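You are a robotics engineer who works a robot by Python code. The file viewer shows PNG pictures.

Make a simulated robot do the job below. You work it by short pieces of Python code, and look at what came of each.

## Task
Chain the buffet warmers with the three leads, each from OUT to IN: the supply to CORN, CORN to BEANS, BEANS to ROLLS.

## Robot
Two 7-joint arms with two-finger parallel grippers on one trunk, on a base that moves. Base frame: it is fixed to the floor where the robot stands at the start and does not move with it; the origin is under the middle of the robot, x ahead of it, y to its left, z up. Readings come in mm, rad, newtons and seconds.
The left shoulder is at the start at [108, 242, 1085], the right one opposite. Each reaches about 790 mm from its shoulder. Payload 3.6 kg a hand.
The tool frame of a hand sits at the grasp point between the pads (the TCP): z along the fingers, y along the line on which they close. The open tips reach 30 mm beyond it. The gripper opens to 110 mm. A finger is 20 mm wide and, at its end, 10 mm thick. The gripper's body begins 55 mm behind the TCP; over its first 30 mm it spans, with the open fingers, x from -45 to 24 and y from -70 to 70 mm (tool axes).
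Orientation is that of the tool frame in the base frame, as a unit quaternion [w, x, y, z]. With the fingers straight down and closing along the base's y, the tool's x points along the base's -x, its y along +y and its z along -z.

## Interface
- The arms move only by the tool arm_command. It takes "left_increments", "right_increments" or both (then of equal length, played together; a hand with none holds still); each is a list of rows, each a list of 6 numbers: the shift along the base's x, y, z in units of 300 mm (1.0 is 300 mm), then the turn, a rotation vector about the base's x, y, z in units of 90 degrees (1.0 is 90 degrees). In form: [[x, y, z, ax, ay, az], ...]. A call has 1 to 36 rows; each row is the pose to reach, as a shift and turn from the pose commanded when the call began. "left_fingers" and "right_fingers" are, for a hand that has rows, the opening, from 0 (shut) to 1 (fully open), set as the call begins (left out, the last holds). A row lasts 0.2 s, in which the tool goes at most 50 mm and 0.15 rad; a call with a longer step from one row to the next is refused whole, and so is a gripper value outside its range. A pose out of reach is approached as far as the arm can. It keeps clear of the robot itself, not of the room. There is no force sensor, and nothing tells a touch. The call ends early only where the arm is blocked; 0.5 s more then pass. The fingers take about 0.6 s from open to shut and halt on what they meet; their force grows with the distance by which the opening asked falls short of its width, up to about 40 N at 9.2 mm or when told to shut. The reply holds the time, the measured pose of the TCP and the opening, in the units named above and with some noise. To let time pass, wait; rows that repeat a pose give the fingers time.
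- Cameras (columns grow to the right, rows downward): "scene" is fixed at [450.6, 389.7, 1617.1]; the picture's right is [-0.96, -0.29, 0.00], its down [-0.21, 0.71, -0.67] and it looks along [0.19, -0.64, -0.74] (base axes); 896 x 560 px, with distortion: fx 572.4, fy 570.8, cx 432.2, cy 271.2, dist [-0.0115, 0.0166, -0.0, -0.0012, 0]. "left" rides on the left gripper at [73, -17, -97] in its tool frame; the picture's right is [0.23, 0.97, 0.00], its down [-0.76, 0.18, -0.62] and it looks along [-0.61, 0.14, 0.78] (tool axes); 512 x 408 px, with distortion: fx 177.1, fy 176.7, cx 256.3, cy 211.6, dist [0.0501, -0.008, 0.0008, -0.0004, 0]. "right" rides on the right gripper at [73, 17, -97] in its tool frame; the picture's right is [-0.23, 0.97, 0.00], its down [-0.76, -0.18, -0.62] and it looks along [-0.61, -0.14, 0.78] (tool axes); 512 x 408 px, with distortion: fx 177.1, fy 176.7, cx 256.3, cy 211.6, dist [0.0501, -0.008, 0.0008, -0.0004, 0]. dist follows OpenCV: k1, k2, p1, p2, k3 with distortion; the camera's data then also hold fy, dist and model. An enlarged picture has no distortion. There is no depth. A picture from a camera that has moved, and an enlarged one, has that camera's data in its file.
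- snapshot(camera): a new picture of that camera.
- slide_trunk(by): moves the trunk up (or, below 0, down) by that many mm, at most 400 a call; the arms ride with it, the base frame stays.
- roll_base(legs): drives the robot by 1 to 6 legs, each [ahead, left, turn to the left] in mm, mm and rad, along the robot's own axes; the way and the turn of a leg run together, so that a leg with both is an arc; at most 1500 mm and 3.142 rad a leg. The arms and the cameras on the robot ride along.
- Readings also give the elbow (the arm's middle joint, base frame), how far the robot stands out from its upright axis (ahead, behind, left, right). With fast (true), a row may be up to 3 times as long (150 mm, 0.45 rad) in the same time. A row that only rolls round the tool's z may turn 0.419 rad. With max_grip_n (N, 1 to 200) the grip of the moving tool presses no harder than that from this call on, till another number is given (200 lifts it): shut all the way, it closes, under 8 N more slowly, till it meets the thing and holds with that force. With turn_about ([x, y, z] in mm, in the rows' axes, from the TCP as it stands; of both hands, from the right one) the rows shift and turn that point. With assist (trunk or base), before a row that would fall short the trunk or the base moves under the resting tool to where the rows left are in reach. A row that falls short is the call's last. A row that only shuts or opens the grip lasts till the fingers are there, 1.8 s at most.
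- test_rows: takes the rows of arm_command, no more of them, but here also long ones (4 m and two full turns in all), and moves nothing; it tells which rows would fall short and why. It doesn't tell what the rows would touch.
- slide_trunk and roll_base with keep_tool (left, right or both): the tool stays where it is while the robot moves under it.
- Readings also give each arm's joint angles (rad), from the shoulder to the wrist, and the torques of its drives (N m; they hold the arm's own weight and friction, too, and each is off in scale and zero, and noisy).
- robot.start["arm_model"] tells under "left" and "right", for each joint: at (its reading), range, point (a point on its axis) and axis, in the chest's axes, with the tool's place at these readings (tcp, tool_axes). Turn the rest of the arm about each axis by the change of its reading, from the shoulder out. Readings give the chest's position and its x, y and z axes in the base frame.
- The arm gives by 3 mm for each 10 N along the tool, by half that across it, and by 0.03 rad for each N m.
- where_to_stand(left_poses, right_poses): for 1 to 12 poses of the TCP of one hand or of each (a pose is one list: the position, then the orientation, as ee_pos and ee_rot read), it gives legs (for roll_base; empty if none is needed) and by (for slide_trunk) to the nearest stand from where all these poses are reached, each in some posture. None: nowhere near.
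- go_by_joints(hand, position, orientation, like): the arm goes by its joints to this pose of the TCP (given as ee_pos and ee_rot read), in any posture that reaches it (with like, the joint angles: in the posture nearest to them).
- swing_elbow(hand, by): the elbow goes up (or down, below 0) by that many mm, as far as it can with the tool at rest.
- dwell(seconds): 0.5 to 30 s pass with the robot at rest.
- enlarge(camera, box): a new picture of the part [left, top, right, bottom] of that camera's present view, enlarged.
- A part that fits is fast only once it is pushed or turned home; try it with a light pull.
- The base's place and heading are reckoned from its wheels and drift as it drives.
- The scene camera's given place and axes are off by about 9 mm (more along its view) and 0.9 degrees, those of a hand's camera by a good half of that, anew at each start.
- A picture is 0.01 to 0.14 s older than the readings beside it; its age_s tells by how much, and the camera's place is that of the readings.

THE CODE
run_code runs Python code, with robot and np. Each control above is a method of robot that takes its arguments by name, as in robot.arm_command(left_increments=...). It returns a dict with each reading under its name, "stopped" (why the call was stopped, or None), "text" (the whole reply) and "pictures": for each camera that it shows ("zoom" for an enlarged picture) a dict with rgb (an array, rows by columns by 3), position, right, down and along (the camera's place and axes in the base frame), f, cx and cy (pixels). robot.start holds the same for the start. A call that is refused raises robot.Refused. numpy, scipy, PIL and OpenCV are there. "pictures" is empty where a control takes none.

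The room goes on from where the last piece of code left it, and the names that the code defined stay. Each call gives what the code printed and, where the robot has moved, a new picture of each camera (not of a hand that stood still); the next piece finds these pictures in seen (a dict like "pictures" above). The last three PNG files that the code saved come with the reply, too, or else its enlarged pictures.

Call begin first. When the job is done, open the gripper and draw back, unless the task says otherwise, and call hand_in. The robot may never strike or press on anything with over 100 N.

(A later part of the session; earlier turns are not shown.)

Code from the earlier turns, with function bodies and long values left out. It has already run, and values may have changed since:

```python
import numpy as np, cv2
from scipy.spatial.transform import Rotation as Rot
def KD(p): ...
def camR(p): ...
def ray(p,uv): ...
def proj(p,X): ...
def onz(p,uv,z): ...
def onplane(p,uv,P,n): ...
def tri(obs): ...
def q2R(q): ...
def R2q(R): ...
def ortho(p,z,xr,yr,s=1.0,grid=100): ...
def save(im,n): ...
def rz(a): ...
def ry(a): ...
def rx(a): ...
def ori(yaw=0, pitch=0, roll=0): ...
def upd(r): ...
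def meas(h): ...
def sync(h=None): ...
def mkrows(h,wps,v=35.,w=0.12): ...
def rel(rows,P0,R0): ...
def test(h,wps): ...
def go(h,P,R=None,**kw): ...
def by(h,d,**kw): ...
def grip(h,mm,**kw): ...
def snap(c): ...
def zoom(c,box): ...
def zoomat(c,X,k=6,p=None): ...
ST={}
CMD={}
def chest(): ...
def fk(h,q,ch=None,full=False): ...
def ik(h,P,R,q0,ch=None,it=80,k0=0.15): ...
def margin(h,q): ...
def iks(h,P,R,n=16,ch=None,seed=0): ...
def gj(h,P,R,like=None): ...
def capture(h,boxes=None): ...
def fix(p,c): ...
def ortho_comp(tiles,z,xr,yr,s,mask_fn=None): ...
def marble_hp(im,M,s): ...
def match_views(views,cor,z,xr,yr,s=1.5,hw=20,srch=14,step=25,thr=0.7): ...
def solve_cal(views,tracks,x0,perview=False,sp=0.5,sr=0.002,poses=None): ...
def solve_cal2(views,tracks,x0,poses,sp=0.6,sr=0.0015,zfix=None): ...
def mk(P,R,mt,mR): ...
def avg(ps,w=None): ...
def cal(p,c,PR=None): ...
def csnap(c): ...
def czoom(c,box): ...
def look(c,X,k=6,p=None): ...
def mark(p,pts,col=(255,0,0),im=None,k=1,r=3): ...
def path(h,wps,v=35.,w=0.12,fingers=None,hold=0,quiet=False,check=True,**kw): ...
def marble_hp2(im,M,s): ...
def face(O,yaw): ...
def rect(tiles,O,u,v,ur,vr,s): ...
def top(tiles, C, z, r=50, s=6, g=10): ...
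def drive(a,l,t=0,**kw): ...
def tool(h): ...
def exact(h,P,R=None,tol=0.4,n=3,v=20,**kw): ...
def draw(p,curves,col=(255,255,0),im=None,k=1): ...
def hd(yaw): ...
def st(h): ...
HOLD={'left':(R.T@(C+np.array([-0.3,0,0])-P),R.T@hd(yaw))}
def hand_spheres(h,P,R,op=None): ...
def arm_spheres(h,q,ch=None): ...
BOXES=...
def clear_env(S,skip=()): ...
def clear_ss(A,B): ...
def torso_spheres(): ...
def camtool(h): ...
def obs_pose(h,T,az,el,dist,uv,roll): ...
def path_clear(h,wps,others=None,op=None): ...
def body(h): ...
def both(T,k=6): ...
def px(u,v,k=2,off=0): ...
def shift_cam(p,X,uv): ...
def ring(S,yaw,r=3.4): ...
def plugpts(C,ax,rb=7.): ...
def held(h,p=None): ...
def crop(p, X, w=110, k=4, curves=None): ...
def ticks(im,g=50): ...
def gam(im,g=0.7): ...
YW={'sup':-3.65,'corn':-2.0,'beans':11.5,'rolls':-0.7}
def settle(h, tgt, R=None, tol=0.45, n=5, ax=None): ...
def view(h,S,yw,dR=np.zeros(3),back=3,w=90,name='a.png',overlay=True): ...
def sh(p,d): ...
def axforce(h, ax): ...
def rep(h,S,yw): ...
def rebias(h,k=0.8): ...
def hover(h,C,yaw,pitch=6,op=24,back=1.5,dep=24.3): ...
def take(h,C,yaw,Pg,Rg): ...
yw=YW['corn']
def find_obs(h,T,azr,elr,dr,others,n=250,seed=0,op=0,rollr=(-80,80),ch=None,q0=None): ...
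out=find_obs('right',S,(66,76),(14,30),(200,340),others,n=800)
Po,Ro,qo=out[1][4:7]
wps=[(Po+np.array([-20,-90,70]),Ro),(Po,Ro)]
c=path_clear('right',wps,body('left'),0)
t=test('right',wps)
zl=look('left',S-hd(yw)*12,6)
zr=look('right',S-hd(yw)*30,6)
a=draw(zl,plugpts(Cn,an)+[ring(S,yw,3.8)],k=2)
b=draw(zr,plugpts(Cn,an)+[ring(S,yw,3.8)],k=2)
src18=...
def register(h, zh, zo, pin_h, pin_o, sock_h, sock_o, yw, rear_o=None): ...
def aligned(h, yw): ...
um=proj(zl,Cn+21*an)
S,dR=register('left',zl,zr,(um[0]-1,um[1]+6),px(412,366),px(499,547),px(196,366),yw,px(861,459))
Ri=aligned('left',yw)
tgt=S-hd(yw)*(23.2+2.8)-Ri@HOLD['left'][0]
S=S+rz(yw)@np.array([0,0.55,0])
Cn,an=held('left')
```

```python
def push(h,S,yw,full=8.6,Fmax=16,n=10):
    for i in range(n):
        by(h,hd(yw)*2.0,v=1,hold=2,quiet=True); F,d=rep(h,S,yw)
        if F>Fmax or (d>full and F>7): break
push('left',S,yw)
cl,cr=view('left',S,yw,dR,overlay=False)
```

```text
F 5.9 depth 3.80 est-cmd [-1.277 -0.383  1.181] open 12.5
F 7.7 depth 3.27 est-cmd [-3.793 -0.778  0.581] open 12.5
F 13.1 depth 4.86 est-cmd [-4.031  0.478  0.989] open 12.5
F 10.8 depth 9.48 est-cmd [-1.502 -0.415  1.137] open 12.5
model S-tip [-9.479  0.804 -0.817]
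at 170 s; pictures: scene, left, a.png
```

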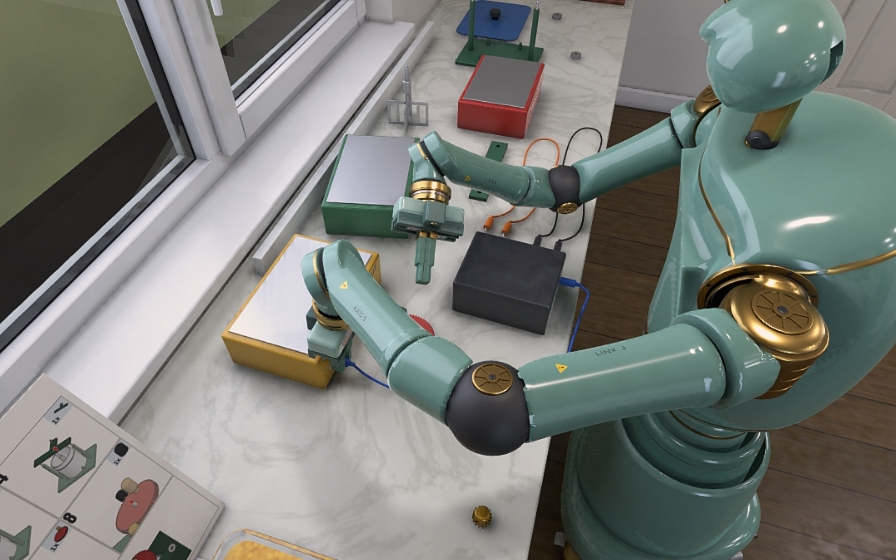

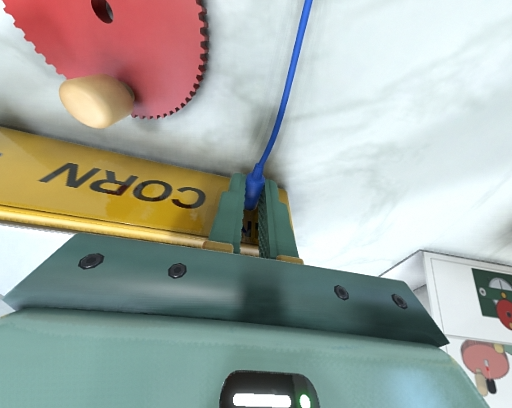

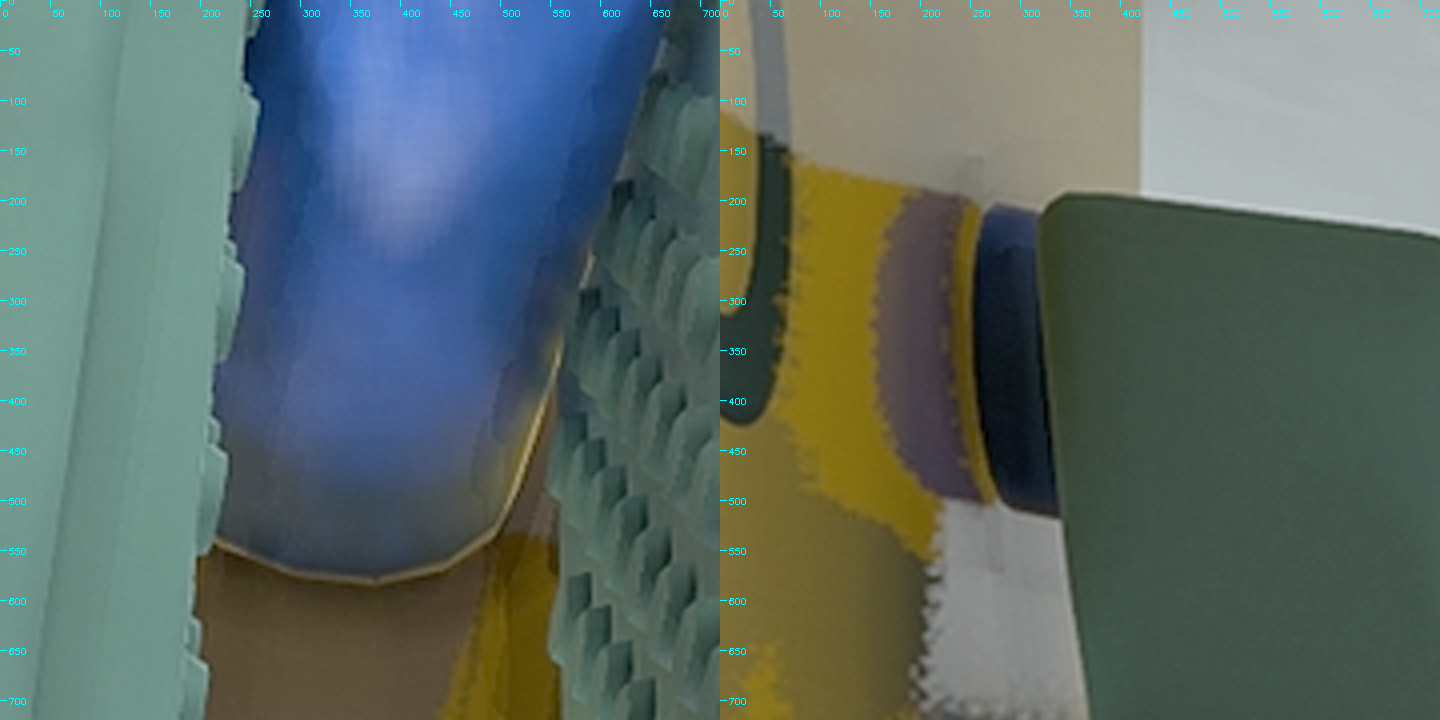

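```python
by('left',hd(yw)*1.2,v=1,hold=2,quiet=True); rep('left',S,yw)
c1=view('left',S,yw,dR,overlay=False)[1]
def pull(h,S,yw,Fp=-2.0):
    for i in range(10):
        F=axforce(h,hd(yw)); by(h,-hd(yw)*(1.5 if F>6 else 0.7),v=1,hold=2,quiet=True); F,d=rep(h,S,yw)
        if F<Fp: break
pull('left',S,yw)
c2=view('left',S,yw,dR,overlay=False)[1]
save(np.hstack([gam(c1['rgb']),gam(c2['rgb'])]),'a.png')
```

```text
F 10.7 depth 9.46 est-cmd [-2.736 -0.233  0.064] open 12.5
model S-tip [-9.462  0.635  0.238]
F 6.0 depth 9.97 est-cmd [-0.822 -0.206  0.748] open 12.5
F 0.2 depth 9.98 est-cmd [ 0.614 -0.    -0.045] open 12.5
F -0.2 depth 9.96 est-cmd [ 1.284  0.035 -0.076] open 12.5
F -3.1 depth 9.63 est-cmd [ 1.531 -0.272 -0.058] open 12.5
model S-tip [-9.632  0.59   0.019]
at 174 s; pictures: scene, a.png
```

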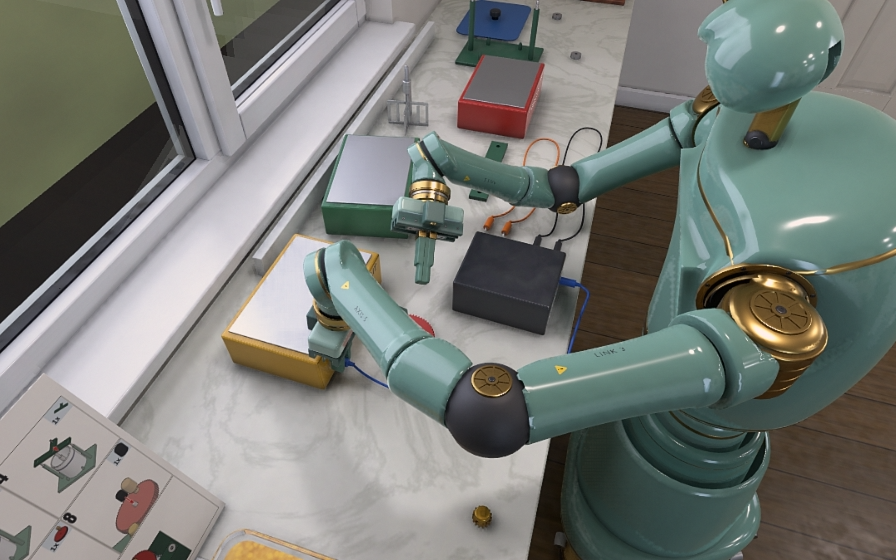

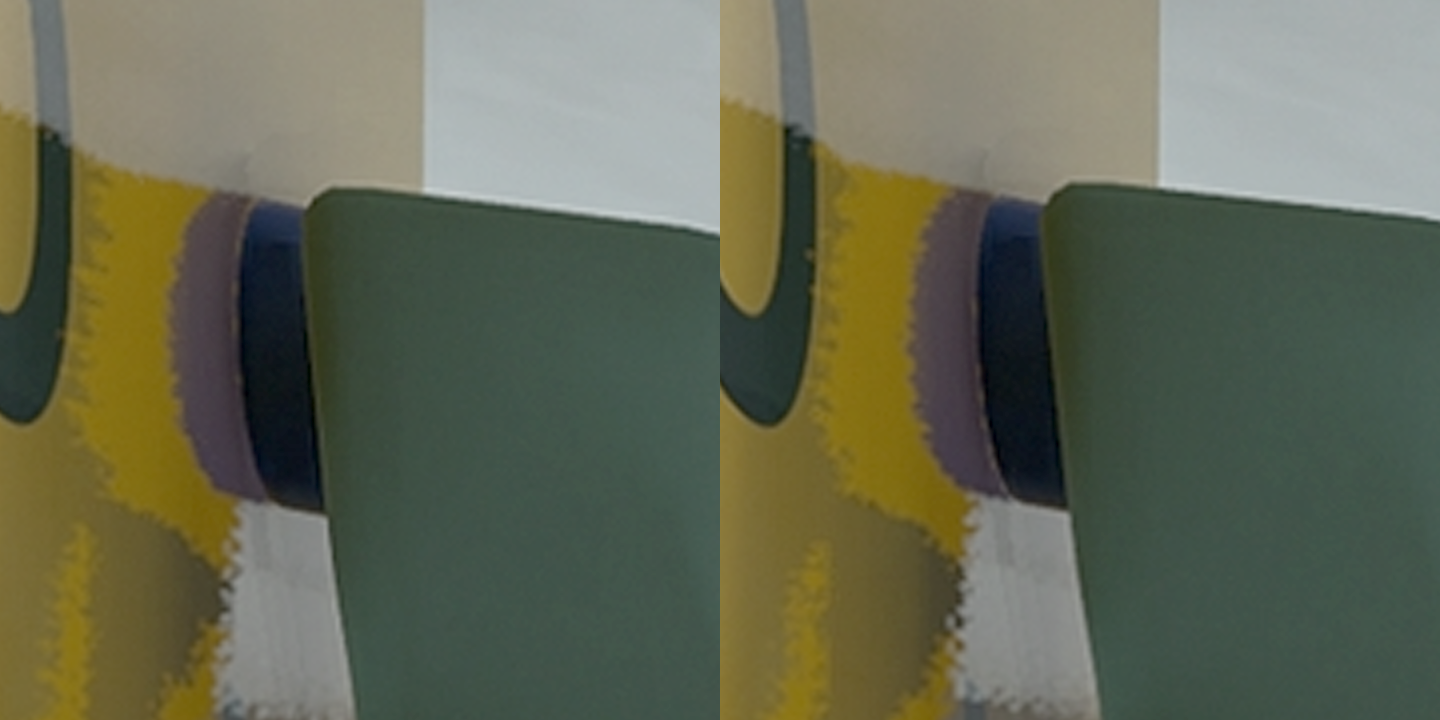

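```python
def release(h,S,yw):
    by(h,hd(yw)*1.6,v=1,hold=2,quiet=True); rep(h,S,yw)
    grip(h,28,hold=2,quiet=True)
    by(h,-hd(yw)*3+np.array([0,0,25]),v=8,quiet=True); by(h,-hd(yw)*8+np.array([0,0,70]),v=20)
release('left',S,yw)
zr=look('right',S-hd(yw)*15,5); zl=look('left',S-hd(yw)*15,4)
save(np.hstack([gam(zl['rgb']),gam(zr['rgb'])]),'a.png')
wps=[(CMD['right'][0]+np.array([-20,-120,90]),None)]
print(path_clear('right',wps,body('left'))); path('right',wps,v=25)
go('left',(640,40,1020),ori(0,6))
```

```text
F -1.0 depth 9.57 est-cmd [-0.055 -0.343  0.028] open 12.5
left at [731.3 -83.6 959.5] err [-0.601 -1.01   0.509] rot err [ 0.    -0.002  0.003] open 28.6 t 178.8
((41.741779635982866, 'table'), 109.11220423410418)
right at [ 632.9 -354.3 1025.9] err [-0.392 -0.208  1.423] rot err [ 0.001 -0.004  0.   ] open 0.0 t 180.6
left at [ 639.5   45.  1020.5] err [-0.5  5.   0.5] rot err [-0.002  0.001  0.002] open 28.6 t 182.1
at 182 s; pictures: scene, right, left, a.png
```

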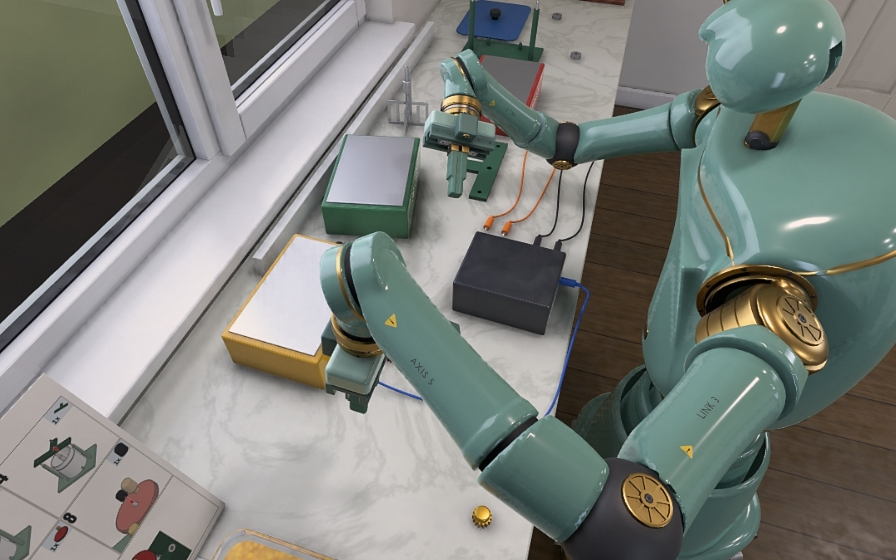

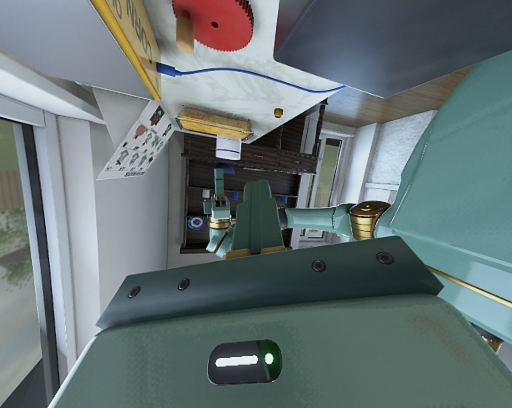

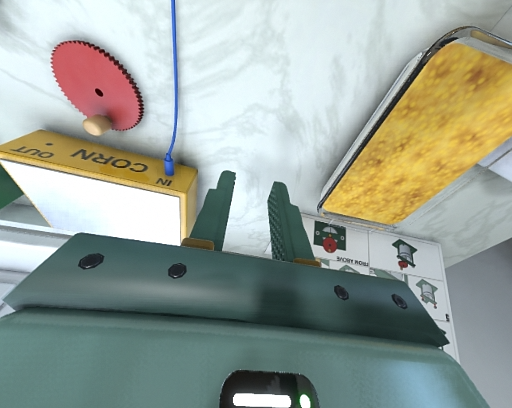

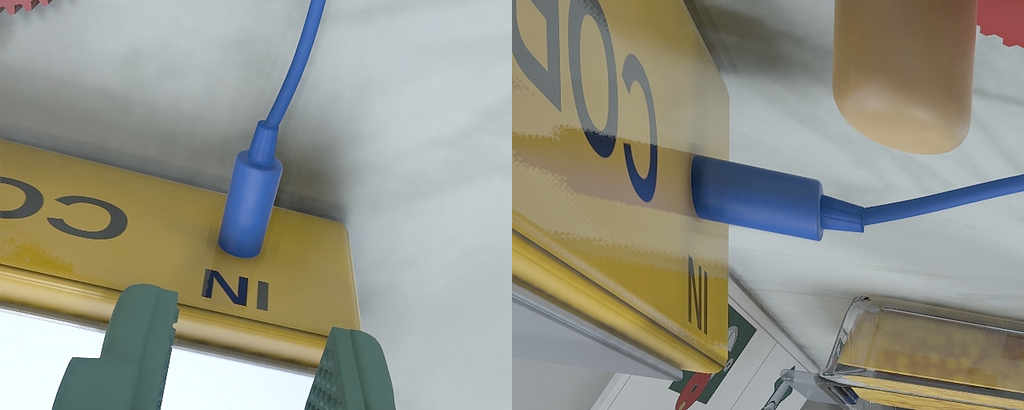

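```python
wps=[(np.array([596,-580,990]),ori(88,6))]
print(path_clear('right',wps,body('left')),test('right',wps)); path('right',wps,v=25,fingers=24/110)
drive(0,55)
go('right',(596,-515,915),ori(88,6),v=20,hold=3); print(st('right'),ST['right_joint angles'])
z=look('right',(580,-510,807),3.5); save(top([z],(580,-515),807,r=50,s=8),'a.png')
```

```text
((83.72112972695285, 'table'), 318.56885520237773) every row is in reach
right at [ 593.7 -579.9  993.8] err [-2.3  0.1  3.8] rot err [0.    0.005 0.001] open 23.8 t 184.5
base [116.0, -279.7, -0.003] L [639.3, 98.4, 1020.6] R [594.7, -526.4, 994.2] out [565.0, 312.0, 578.0, 551.0]
right at [ 597.2 -516.   914.1] err [ 1.2 -1.  -0.9] rot err [-0.001  0.006  0.004] open 23.8 t 187.6
cmd [ 596. -515.  915.] read-cmd [ 1.2 -1.  -0.9] est-cmd [ 1.175 -1.069 -0.839] rot [-0.806  5.704  3.195] ch [199.8, -277.4, 1096.7] [1.388, 0.897, -0.988, 1.979, 2.297, -2.267, 0.278]
at 188 s; pictures: scene, right, left, a.png
```

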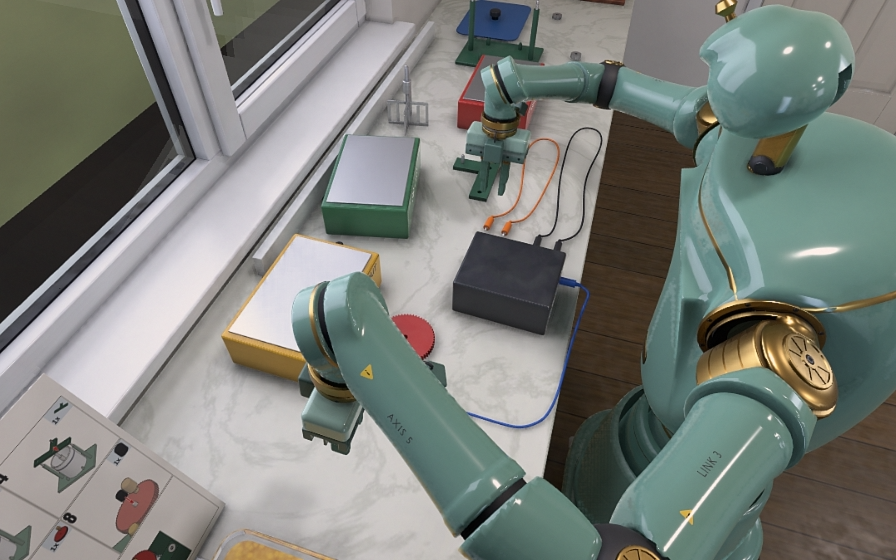

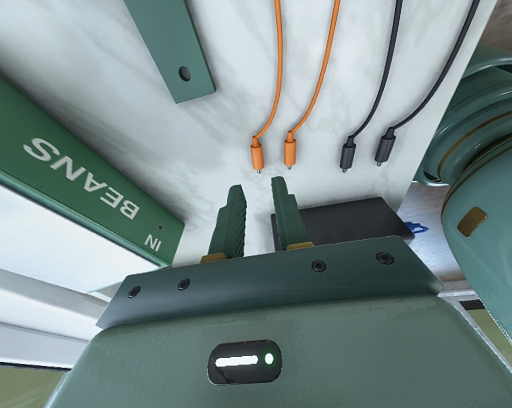

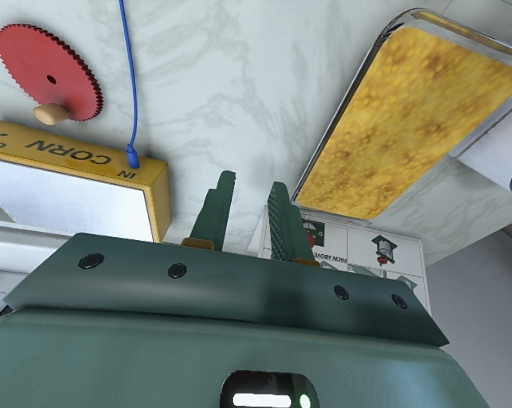

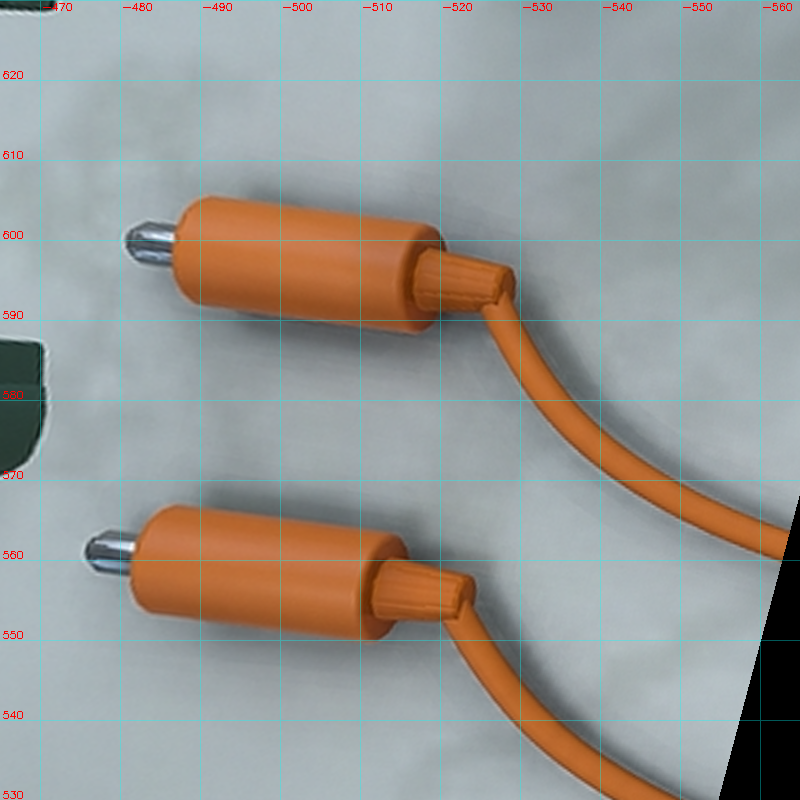

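```python
C=np.array([597.0,-504.2,807]); yaw=83.3
Pg,Rg,z=hover('right',C,yaw,op=23)
save(draw(z,plugpts(C,hd(yaw)),k=2),'a.png')
```

```text
right at [ 596.  -506.9  846.4] err [-0.321  3.077 -1.674] rot err [0.003 0.006 0.004] open 22.9 t 189.1
cmd [ 596.321 -509.977  848.074] read-cmd [-0.321  3.077 -1.674] est-cmd [-0.659  2.109 -1.624] rot [3.084 5.857 4.554] ch [201.3, -277.6, 1095.8]
at 189 s; pictures: scene, right, a.png
```

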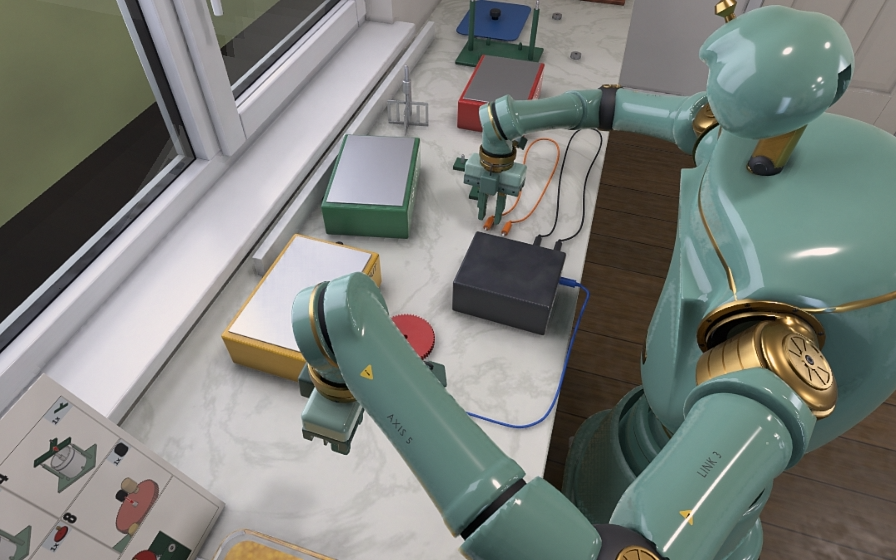

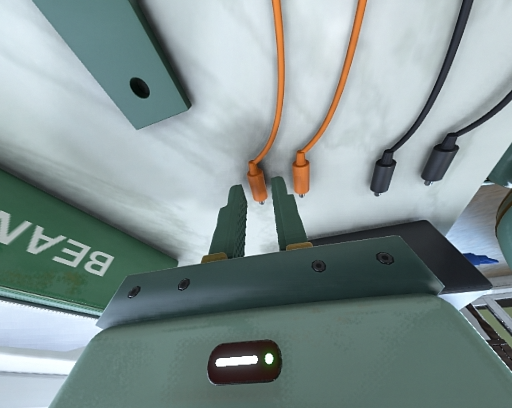

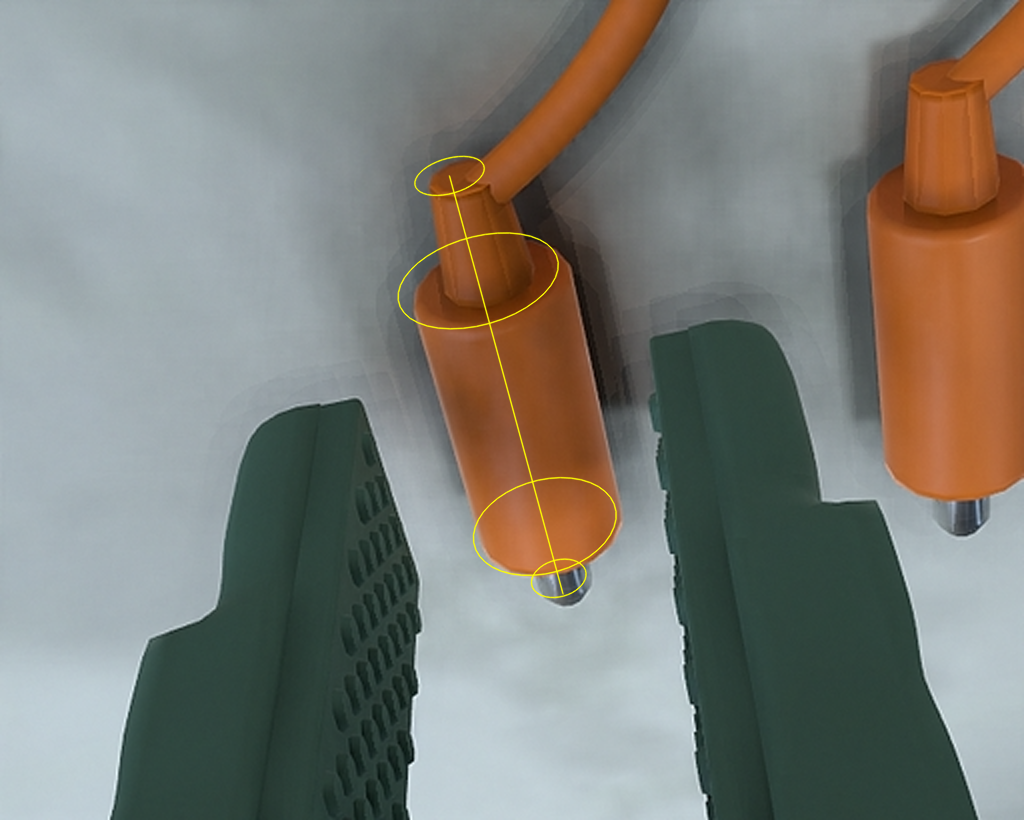

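```python
C=np.array([596.2,-504.3,807]); yaw=82.2
Rg=ori(yaw,6); Pg=C-hd(yaw)*1.5-Rg[:,2]*24.3
z0,z1=take('right',C,yaw,Pg,Rg)
S=np.array([754.3,-256,838.5]); yw=YW['corn']; Ri=ori(yw,6)
Ppre=S-hd(yw)*(23.2+20)-Ri@HOLD['right'][0]
wps=[(np.array([600,-503,880]),Rg),(np.array([665,-430,900]),ori(60,6)),(np.array([700,-320,895]),ori(25,6)),(Ppre+[-3,-8,15],Ri),(Ppre,Ri)]
print(path_clear('right',wps,body('left'),13),test('right',wps))
path('right',wps[:3],v=12,w=0.08,hold=2)
z2=look('right',held('right')[0]+hd(yw)*10,4)
save(np.hstack([draw(z0,plugpts(C,hd(yaw))),draw(z1,plugpts(*held('right',z1))),draw(z2,plugpts(*held('right',z2)))]),'a.png')
```

```text
pre [0.396 0.257 0.439] [17.15, 2.33, 8.94, 1.98, -0.05, 0.05, 0.03]
right at [ 596.1 -507.1  831.2] err [-0.162  0.965  0.331] rot err [ 0.005 -0.    -0.003] open 12.6 t 192.8
(array([-0.094,  0.   , 24.862]), array([-0.994,  0.   ,  0.109]))
((11.26163657404458, 'table'), 219.2468182738769) every row is in reach
right at [ 698.1 -318.9  895.6] err [-1.9  1.1  0.6] rot err [-0.001 -0.006 -0.002] open 12.6 t 198.3
at 198 s; pictures: scene, right, a.png
```

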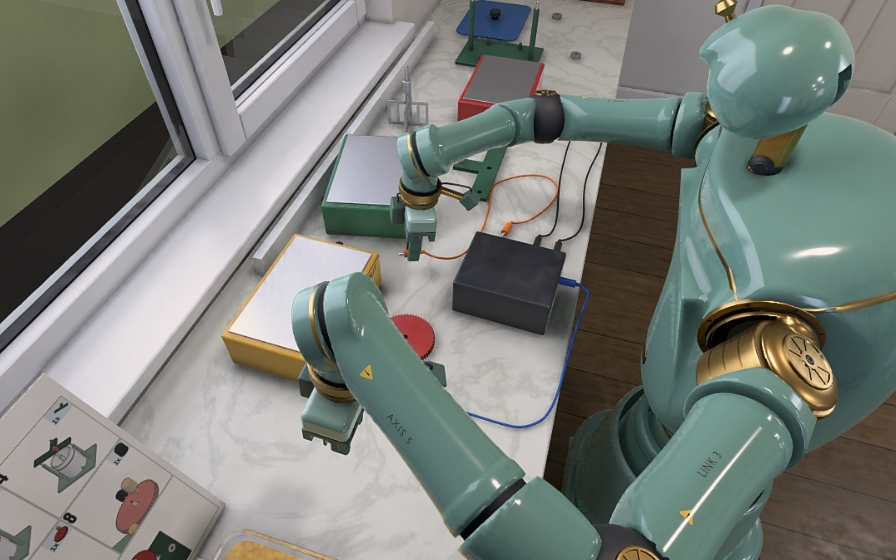

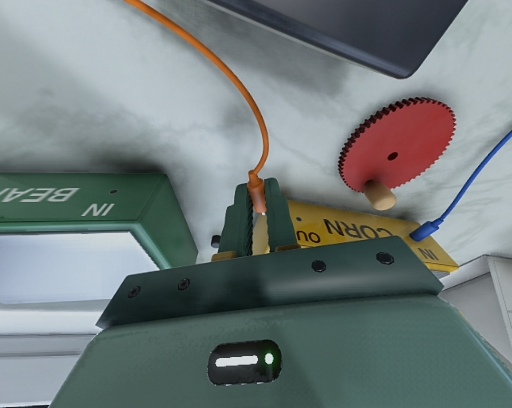

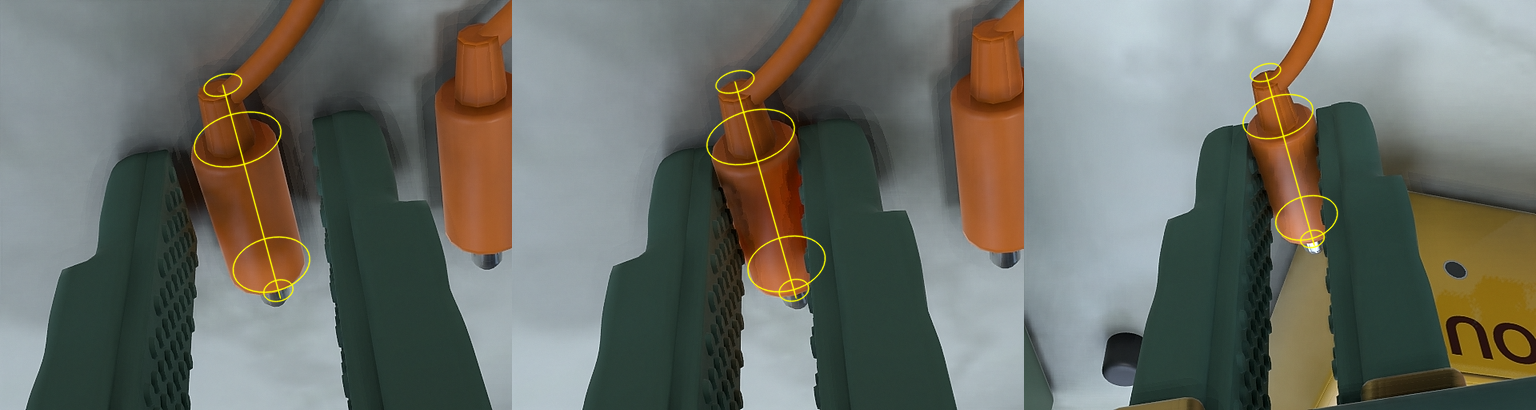

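```python
path('right',wps[3:],v=10,w=0.08,hold=2); print(ST['right_joint angles'])
def others_for(h,S,yw,Ri):
    Pi=S-hd(yw)*14-Ri@HOLD[h][0]; qh,e,_=ik(h,Pi,Ri,ST[h+'_joint angles']); print('q at insert',qh,e)
    return np.vstack([hand_spheres(h,Pi,Ri),arm_spheres(h,qh),body(h)])
BOXES['blueplug']=(735,-84,-2,30,9,800,850)
out=find_obs('left',S,(-82,-72),(14,30),(200,340),others_for('right',S,yw,Ri),n=700); print(ST['left_joint angles'])
for o in out[:4]:
    az,el=o[3][:2]; d=rz(az)@ry(el)@np.array([1.,0,0]); pt=S-d*(S[1]+186)/d[1]; print('line of sight at the handle',pt)
```

```text
right at [ 706.2 -253.8  864.7] err [-2.236  0.598  1.484] rot err [ 0.004 -0.003  0.003] open 12.6 t 200.7
[1.618, 0.014, -1.374, 1.131, 1.857, -1.967, 1.758]
q at insert [ 1.59  -0.075 -1.26   0.9    1.757 -1.979  1.597] 3.0212691549237007e-13
score -0.45 clear 37 margin 0.75 [-76.  14. 248. 150. 112.  17.] [ 756.878 -117.999  938.433] [ 1.227  0.896 -1.086  1.763  1.442 -0.433 -0.504]
score -0.51 clear 43 margin 0.76 [-73.  21. 263. 152. 110.   1.] [ 761.743 -107.127  946.749] [ 1.237  0.831 -0.934  1.757  1.453 -0.892 -0.06 ]
score -0.58 clear 46 margin 0.68 [-75.  18. 275. 176. 124.  28.] [ 735.097 -107.962  949.569] [ 1.141  0.926 -0.923  1.834  1.573 -0.623 -0.732]
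score -0.60 clear 54 margin 0.63 [-74.  17. 280. 156.  96.  31.] [724.689 -99.31  963.94 ] [ 1.68   1.079 -1.697  1.888  0.722  0.024  0.001]
[2.257, 1.117, -1.772, 1.71, 2.41, -2.032, 1.265]
line of sight at the handle [ 736.856 -186.     857.093]
line of sight at the handle [ 732.605 -186.     866.176]
line of sight at the handle [ 736.083 -186.     861.646]
line of sight at the handle [ 734.338 -186.     860.585]
at 201 s; pictures: scene, right
```

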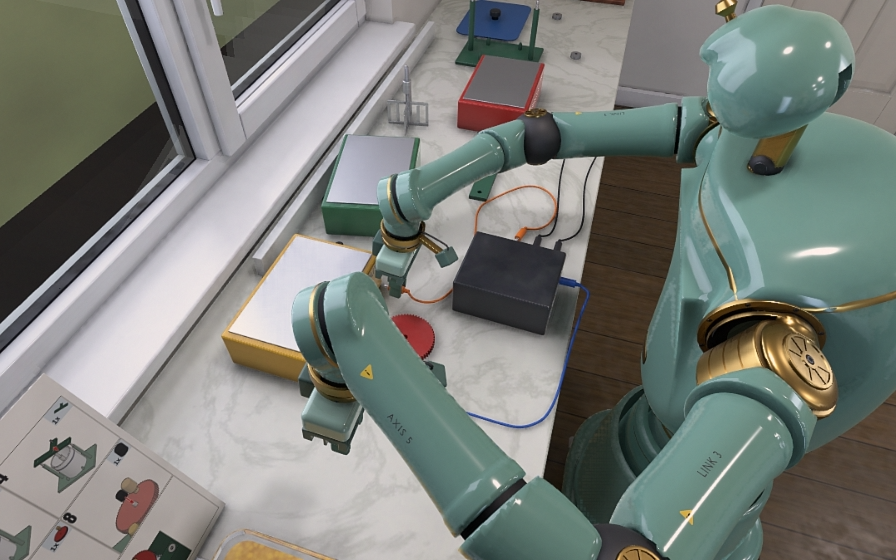

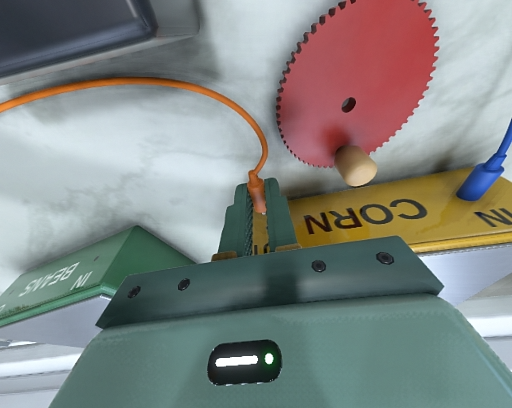

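```python
Po,Ro,qo=out[1][4:7]
wps=[(Po+np.array([-30,100,70]),Ro),(Po,Ro)]
c=path_clear('left',wps,body('right'),0); t=test('left',wps); print(c,t)
assert c[0][0]>25 and c[1]>25
path('left',wps,v=25,fingers=0.0); upd(robot.dwell(seconds=1))
def first_view(h,S,yw):
    o='right' if h=='left' else 'left'
    zh=look(h,S-hd(yw)*12,6); zo=look(o,S-hd(yw)*30,6); Cn,an=held(h,zh)
    a=draw(zh,plugpts(Cn,an)+[ring(S,yw,3.8)],k=2); b=draw(zo,plugpts(Cn,an)+[ring(S,yw,3.8)],k=2)
    save(np.hstack([ticks(gam(a))[:,200:800],ticks(gam(b))]),'a.png')
    print('model px (2x): pin_h',proj(zh,Cn+21*an)*2+.5,'pin_o',proj(zo,Cn+21*an)*2+.5,'rear_o',proj(zo,Cn-24*an)*2+.5,'S_h',proj(zh,S)*2+.5,'S_o',proj(zo,S)*2+.5)
    return zh,zo
zh,zo=first_view('right',S,yw)
```

```text
((43.21481913817365, 'corn'), 56.07925800585845) every row is in reach
left at [ 762.3 -108.2  947.3] err [ 0.557 -1.073  0.551] rot err [ 0.002 -0.    -0.002] open 0.0 t 204.7
model px (2x): pin_h [501.171 320.34 ] pin_o [602.575 448.127] rear_o [-174.244  261.048] S_h [540.13  501.241] S_o [904.862 511.431]
at 206 s; pictures: scene, left, a.png
```

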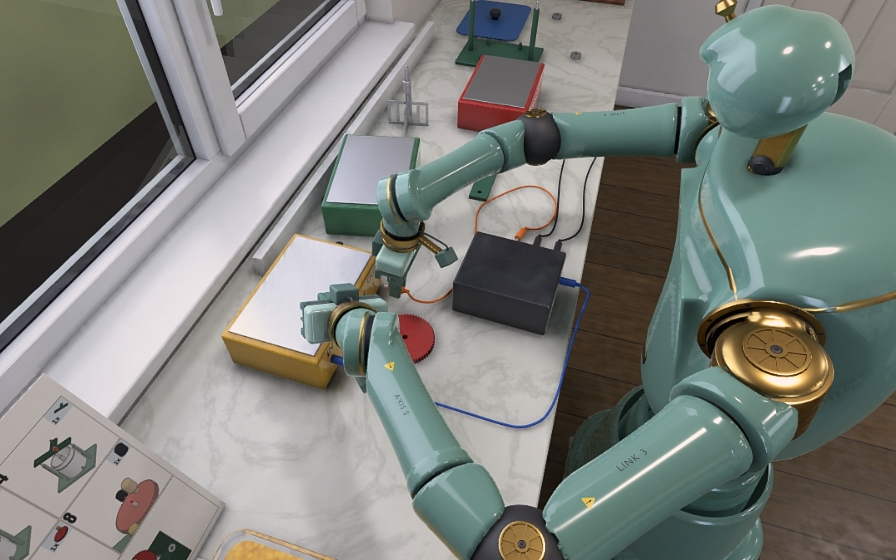

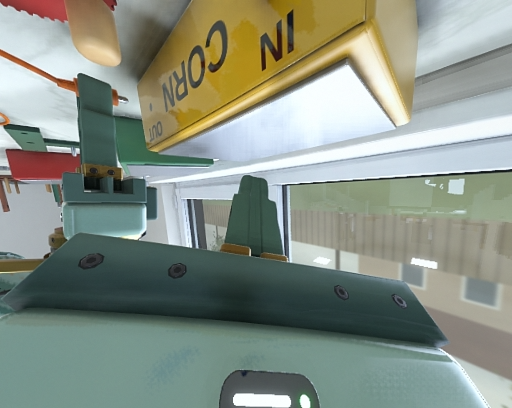

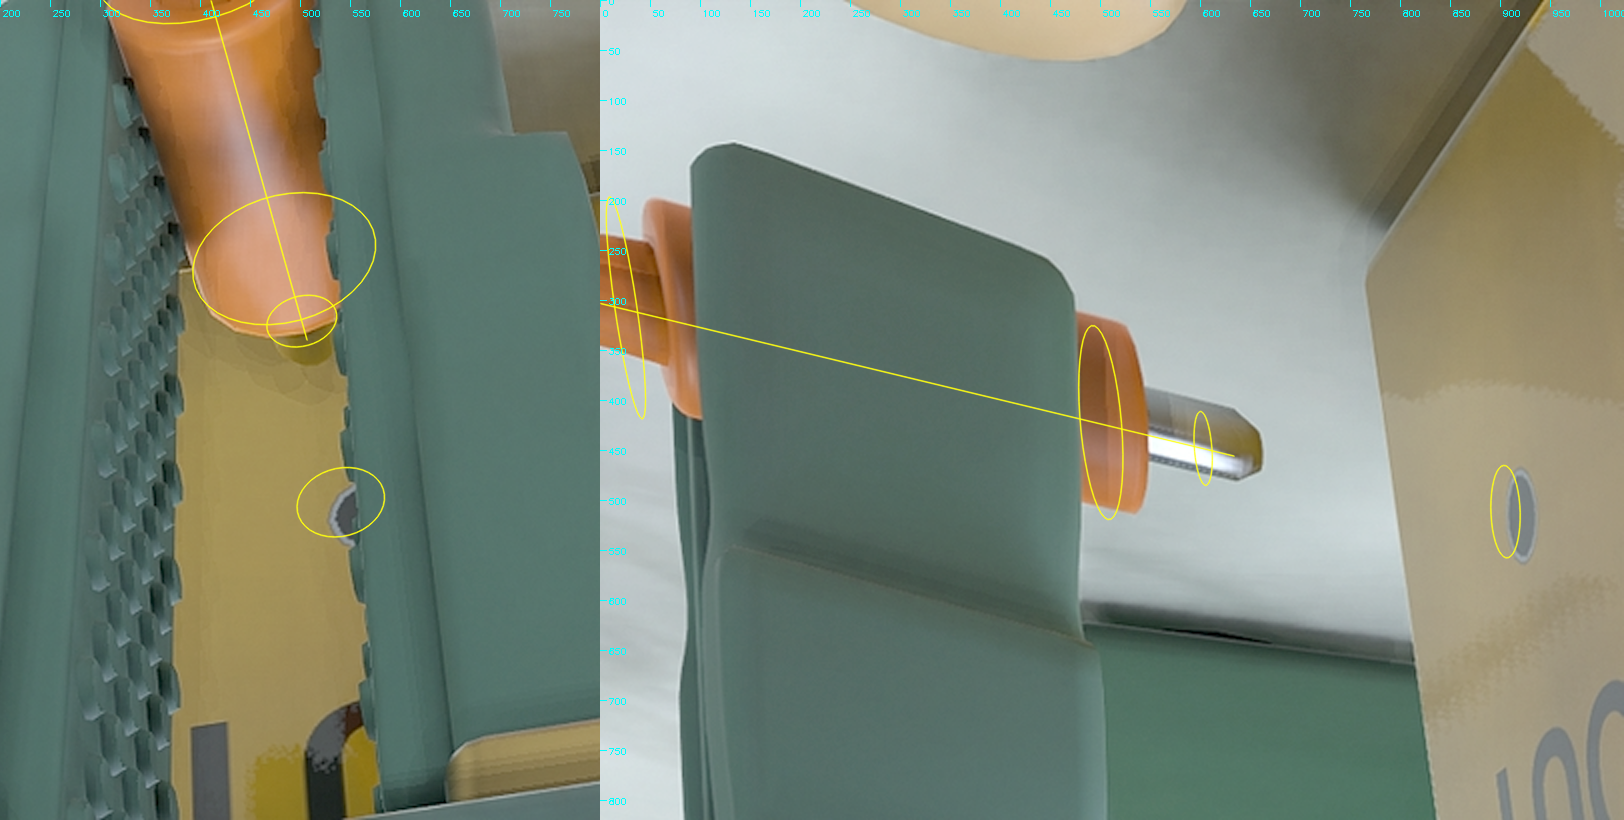

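```python
S,dR=register('right',zh,zo,px(505,332),px(634,444),px(572,511),px(921,515),yw,px(66,309))
def approach(h,S,yw,dR,gap=3.0):
    Ri=aligned(h,yw); rebias(h,0.5)
    tgt=S-hd(yw)*(23.2+gap)-Ri@HOLD[h][0]
    go(h,tgt-hd(yw)*3,Ri,v=6,hold=2)
    settle(h,tgt,Ri,ax=hd(yw))
    return view(h,S,yw,dR)
cl,cr=approach('right',S,yw,dR)
```

```text
len 35.11594447775624
res [0.01, 0.01] [0.1, 0.1] S [ 754.888 -253.436  839.583] S-tip [19.552  1.554  0.769] axis pitch -0.5023880946387692 yaw -1.8045821323804352 HOLD (array([-2.342, -0.1  , 25.982]), array([-0.993, -0.   ,  0.117]))
right at [ 719.6 -251.8  865.8] err [-0.754  0.399  0.685] rot err [0.001 0.005 0.003] open 12.6 t 206.7
right settled after 4 err [-0.486  0.348  0.27 ] cmd-tgt [ 0.18  -0.003  0.162]
model S-tip [ 3.603 -0.436 -0.154]
at 211 s; pictures: scene, right, a.png
```

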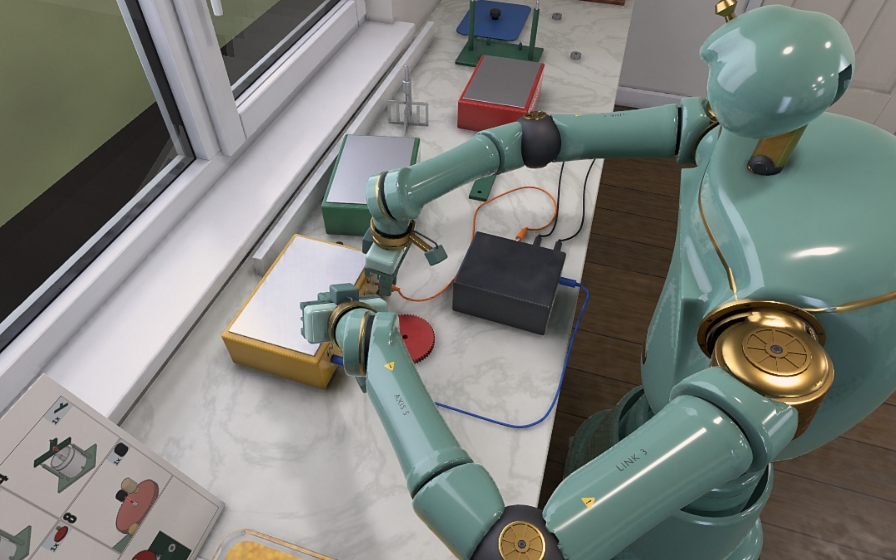

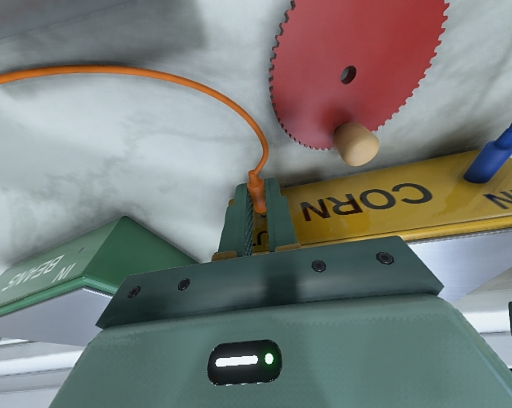

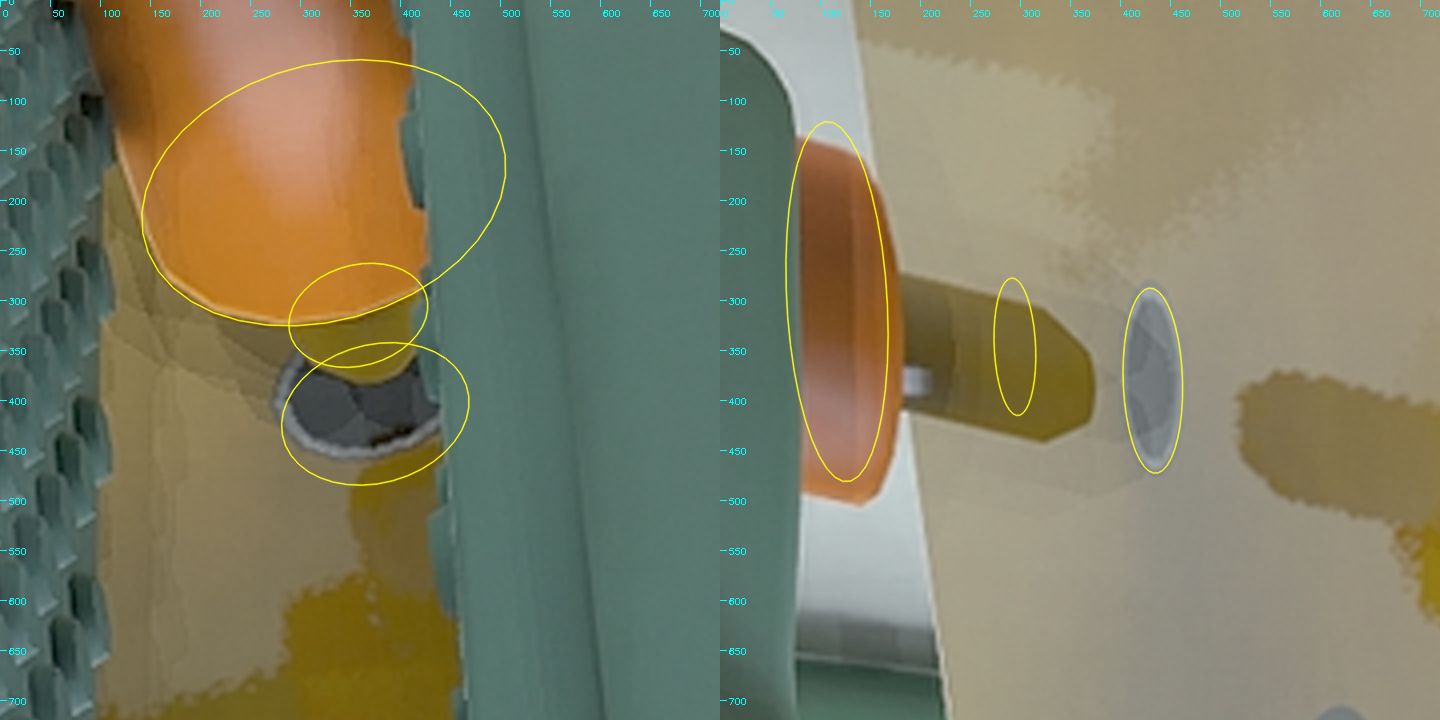

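```python
def offset(cl,cr,pin_h,pin_o,sock_h,sock_o,yw):
    Px,e1=tri([(cl,pin_h),(cr,pin_o)]); Sx,e2=tri([(cl,sock_h),(cr,sock_o)])
    d=rz(yw).T@(Sx-Px)-[2.2,0,0]; print('res',e1,e2,'socket - tip',d); return d
d=offset(cl,cr,(358,313),(321,372),(368,390),(432,378),yw)
Cn,an=held('right'); S=Cn+23.2*an+rz(yw)@d
by('right',rz(yw)@np.array([0.5,d[1],d[2]]),v=2,hold=3,quiet=True)
cl,cr=view('right',S,yw,dR,overlay=False)
```

```text
res [0.66, 0.66] [0.42, 0.42] socket - tip [ 2.85  -0.539 -0.982]
model S-tip [ 1.967  0.414 -0.944]
at 212 s; pictures: scene, a.png
```

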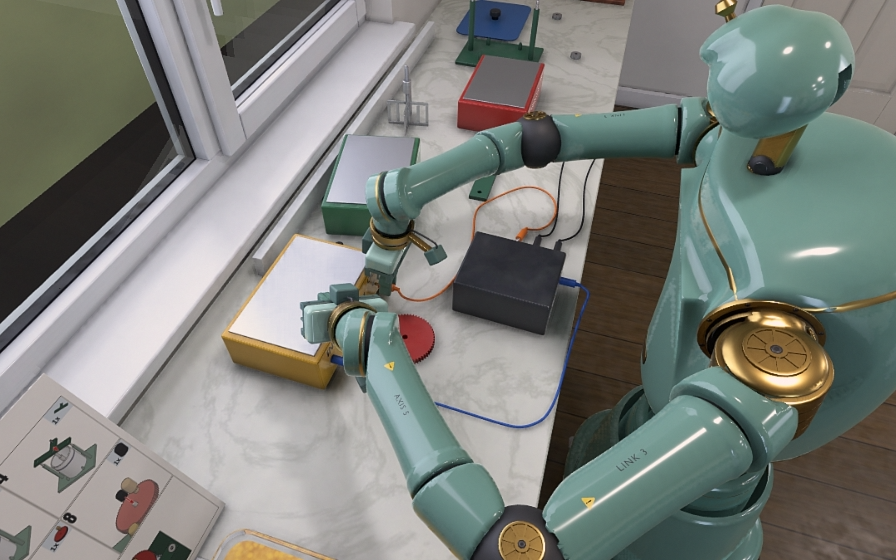

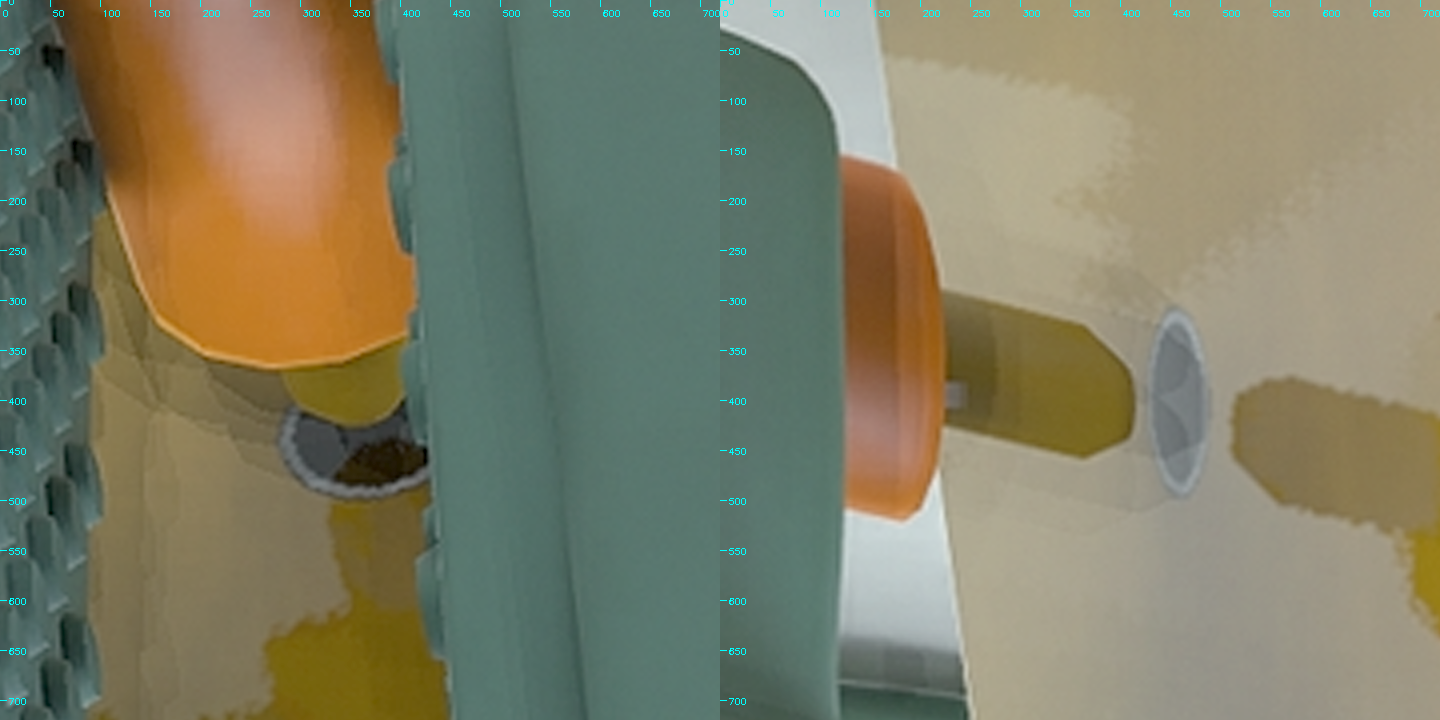

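```python
by('right',rz(yw)@np.array([0.5,0.2,-0.4]),v=2,hold=3,quiet=True); rep('right',S,yw); Cn,an=held('right'); print(rz(yw).T@(S-Cn-23.2*an))
by('right',hd(yw)*4.5,v=1.5,hold=2,quiet=True); rep('right',S,yw)
cl,cr=view('right',S,yw,dR,overlay=False)
```

```text
F 0.8 depth -0.71 est-cmd [ 0.475 -1.419  1.776] open 12.6
[ 0.709  1.554 -1.256]
F 3.7 depth 2.36 est-cmd [-0.892 -0.357  0.644] open 12.6
model S-tip [-2.358  0.482 -0.051]
at 214 s; pictures: scene, right, a.png
```

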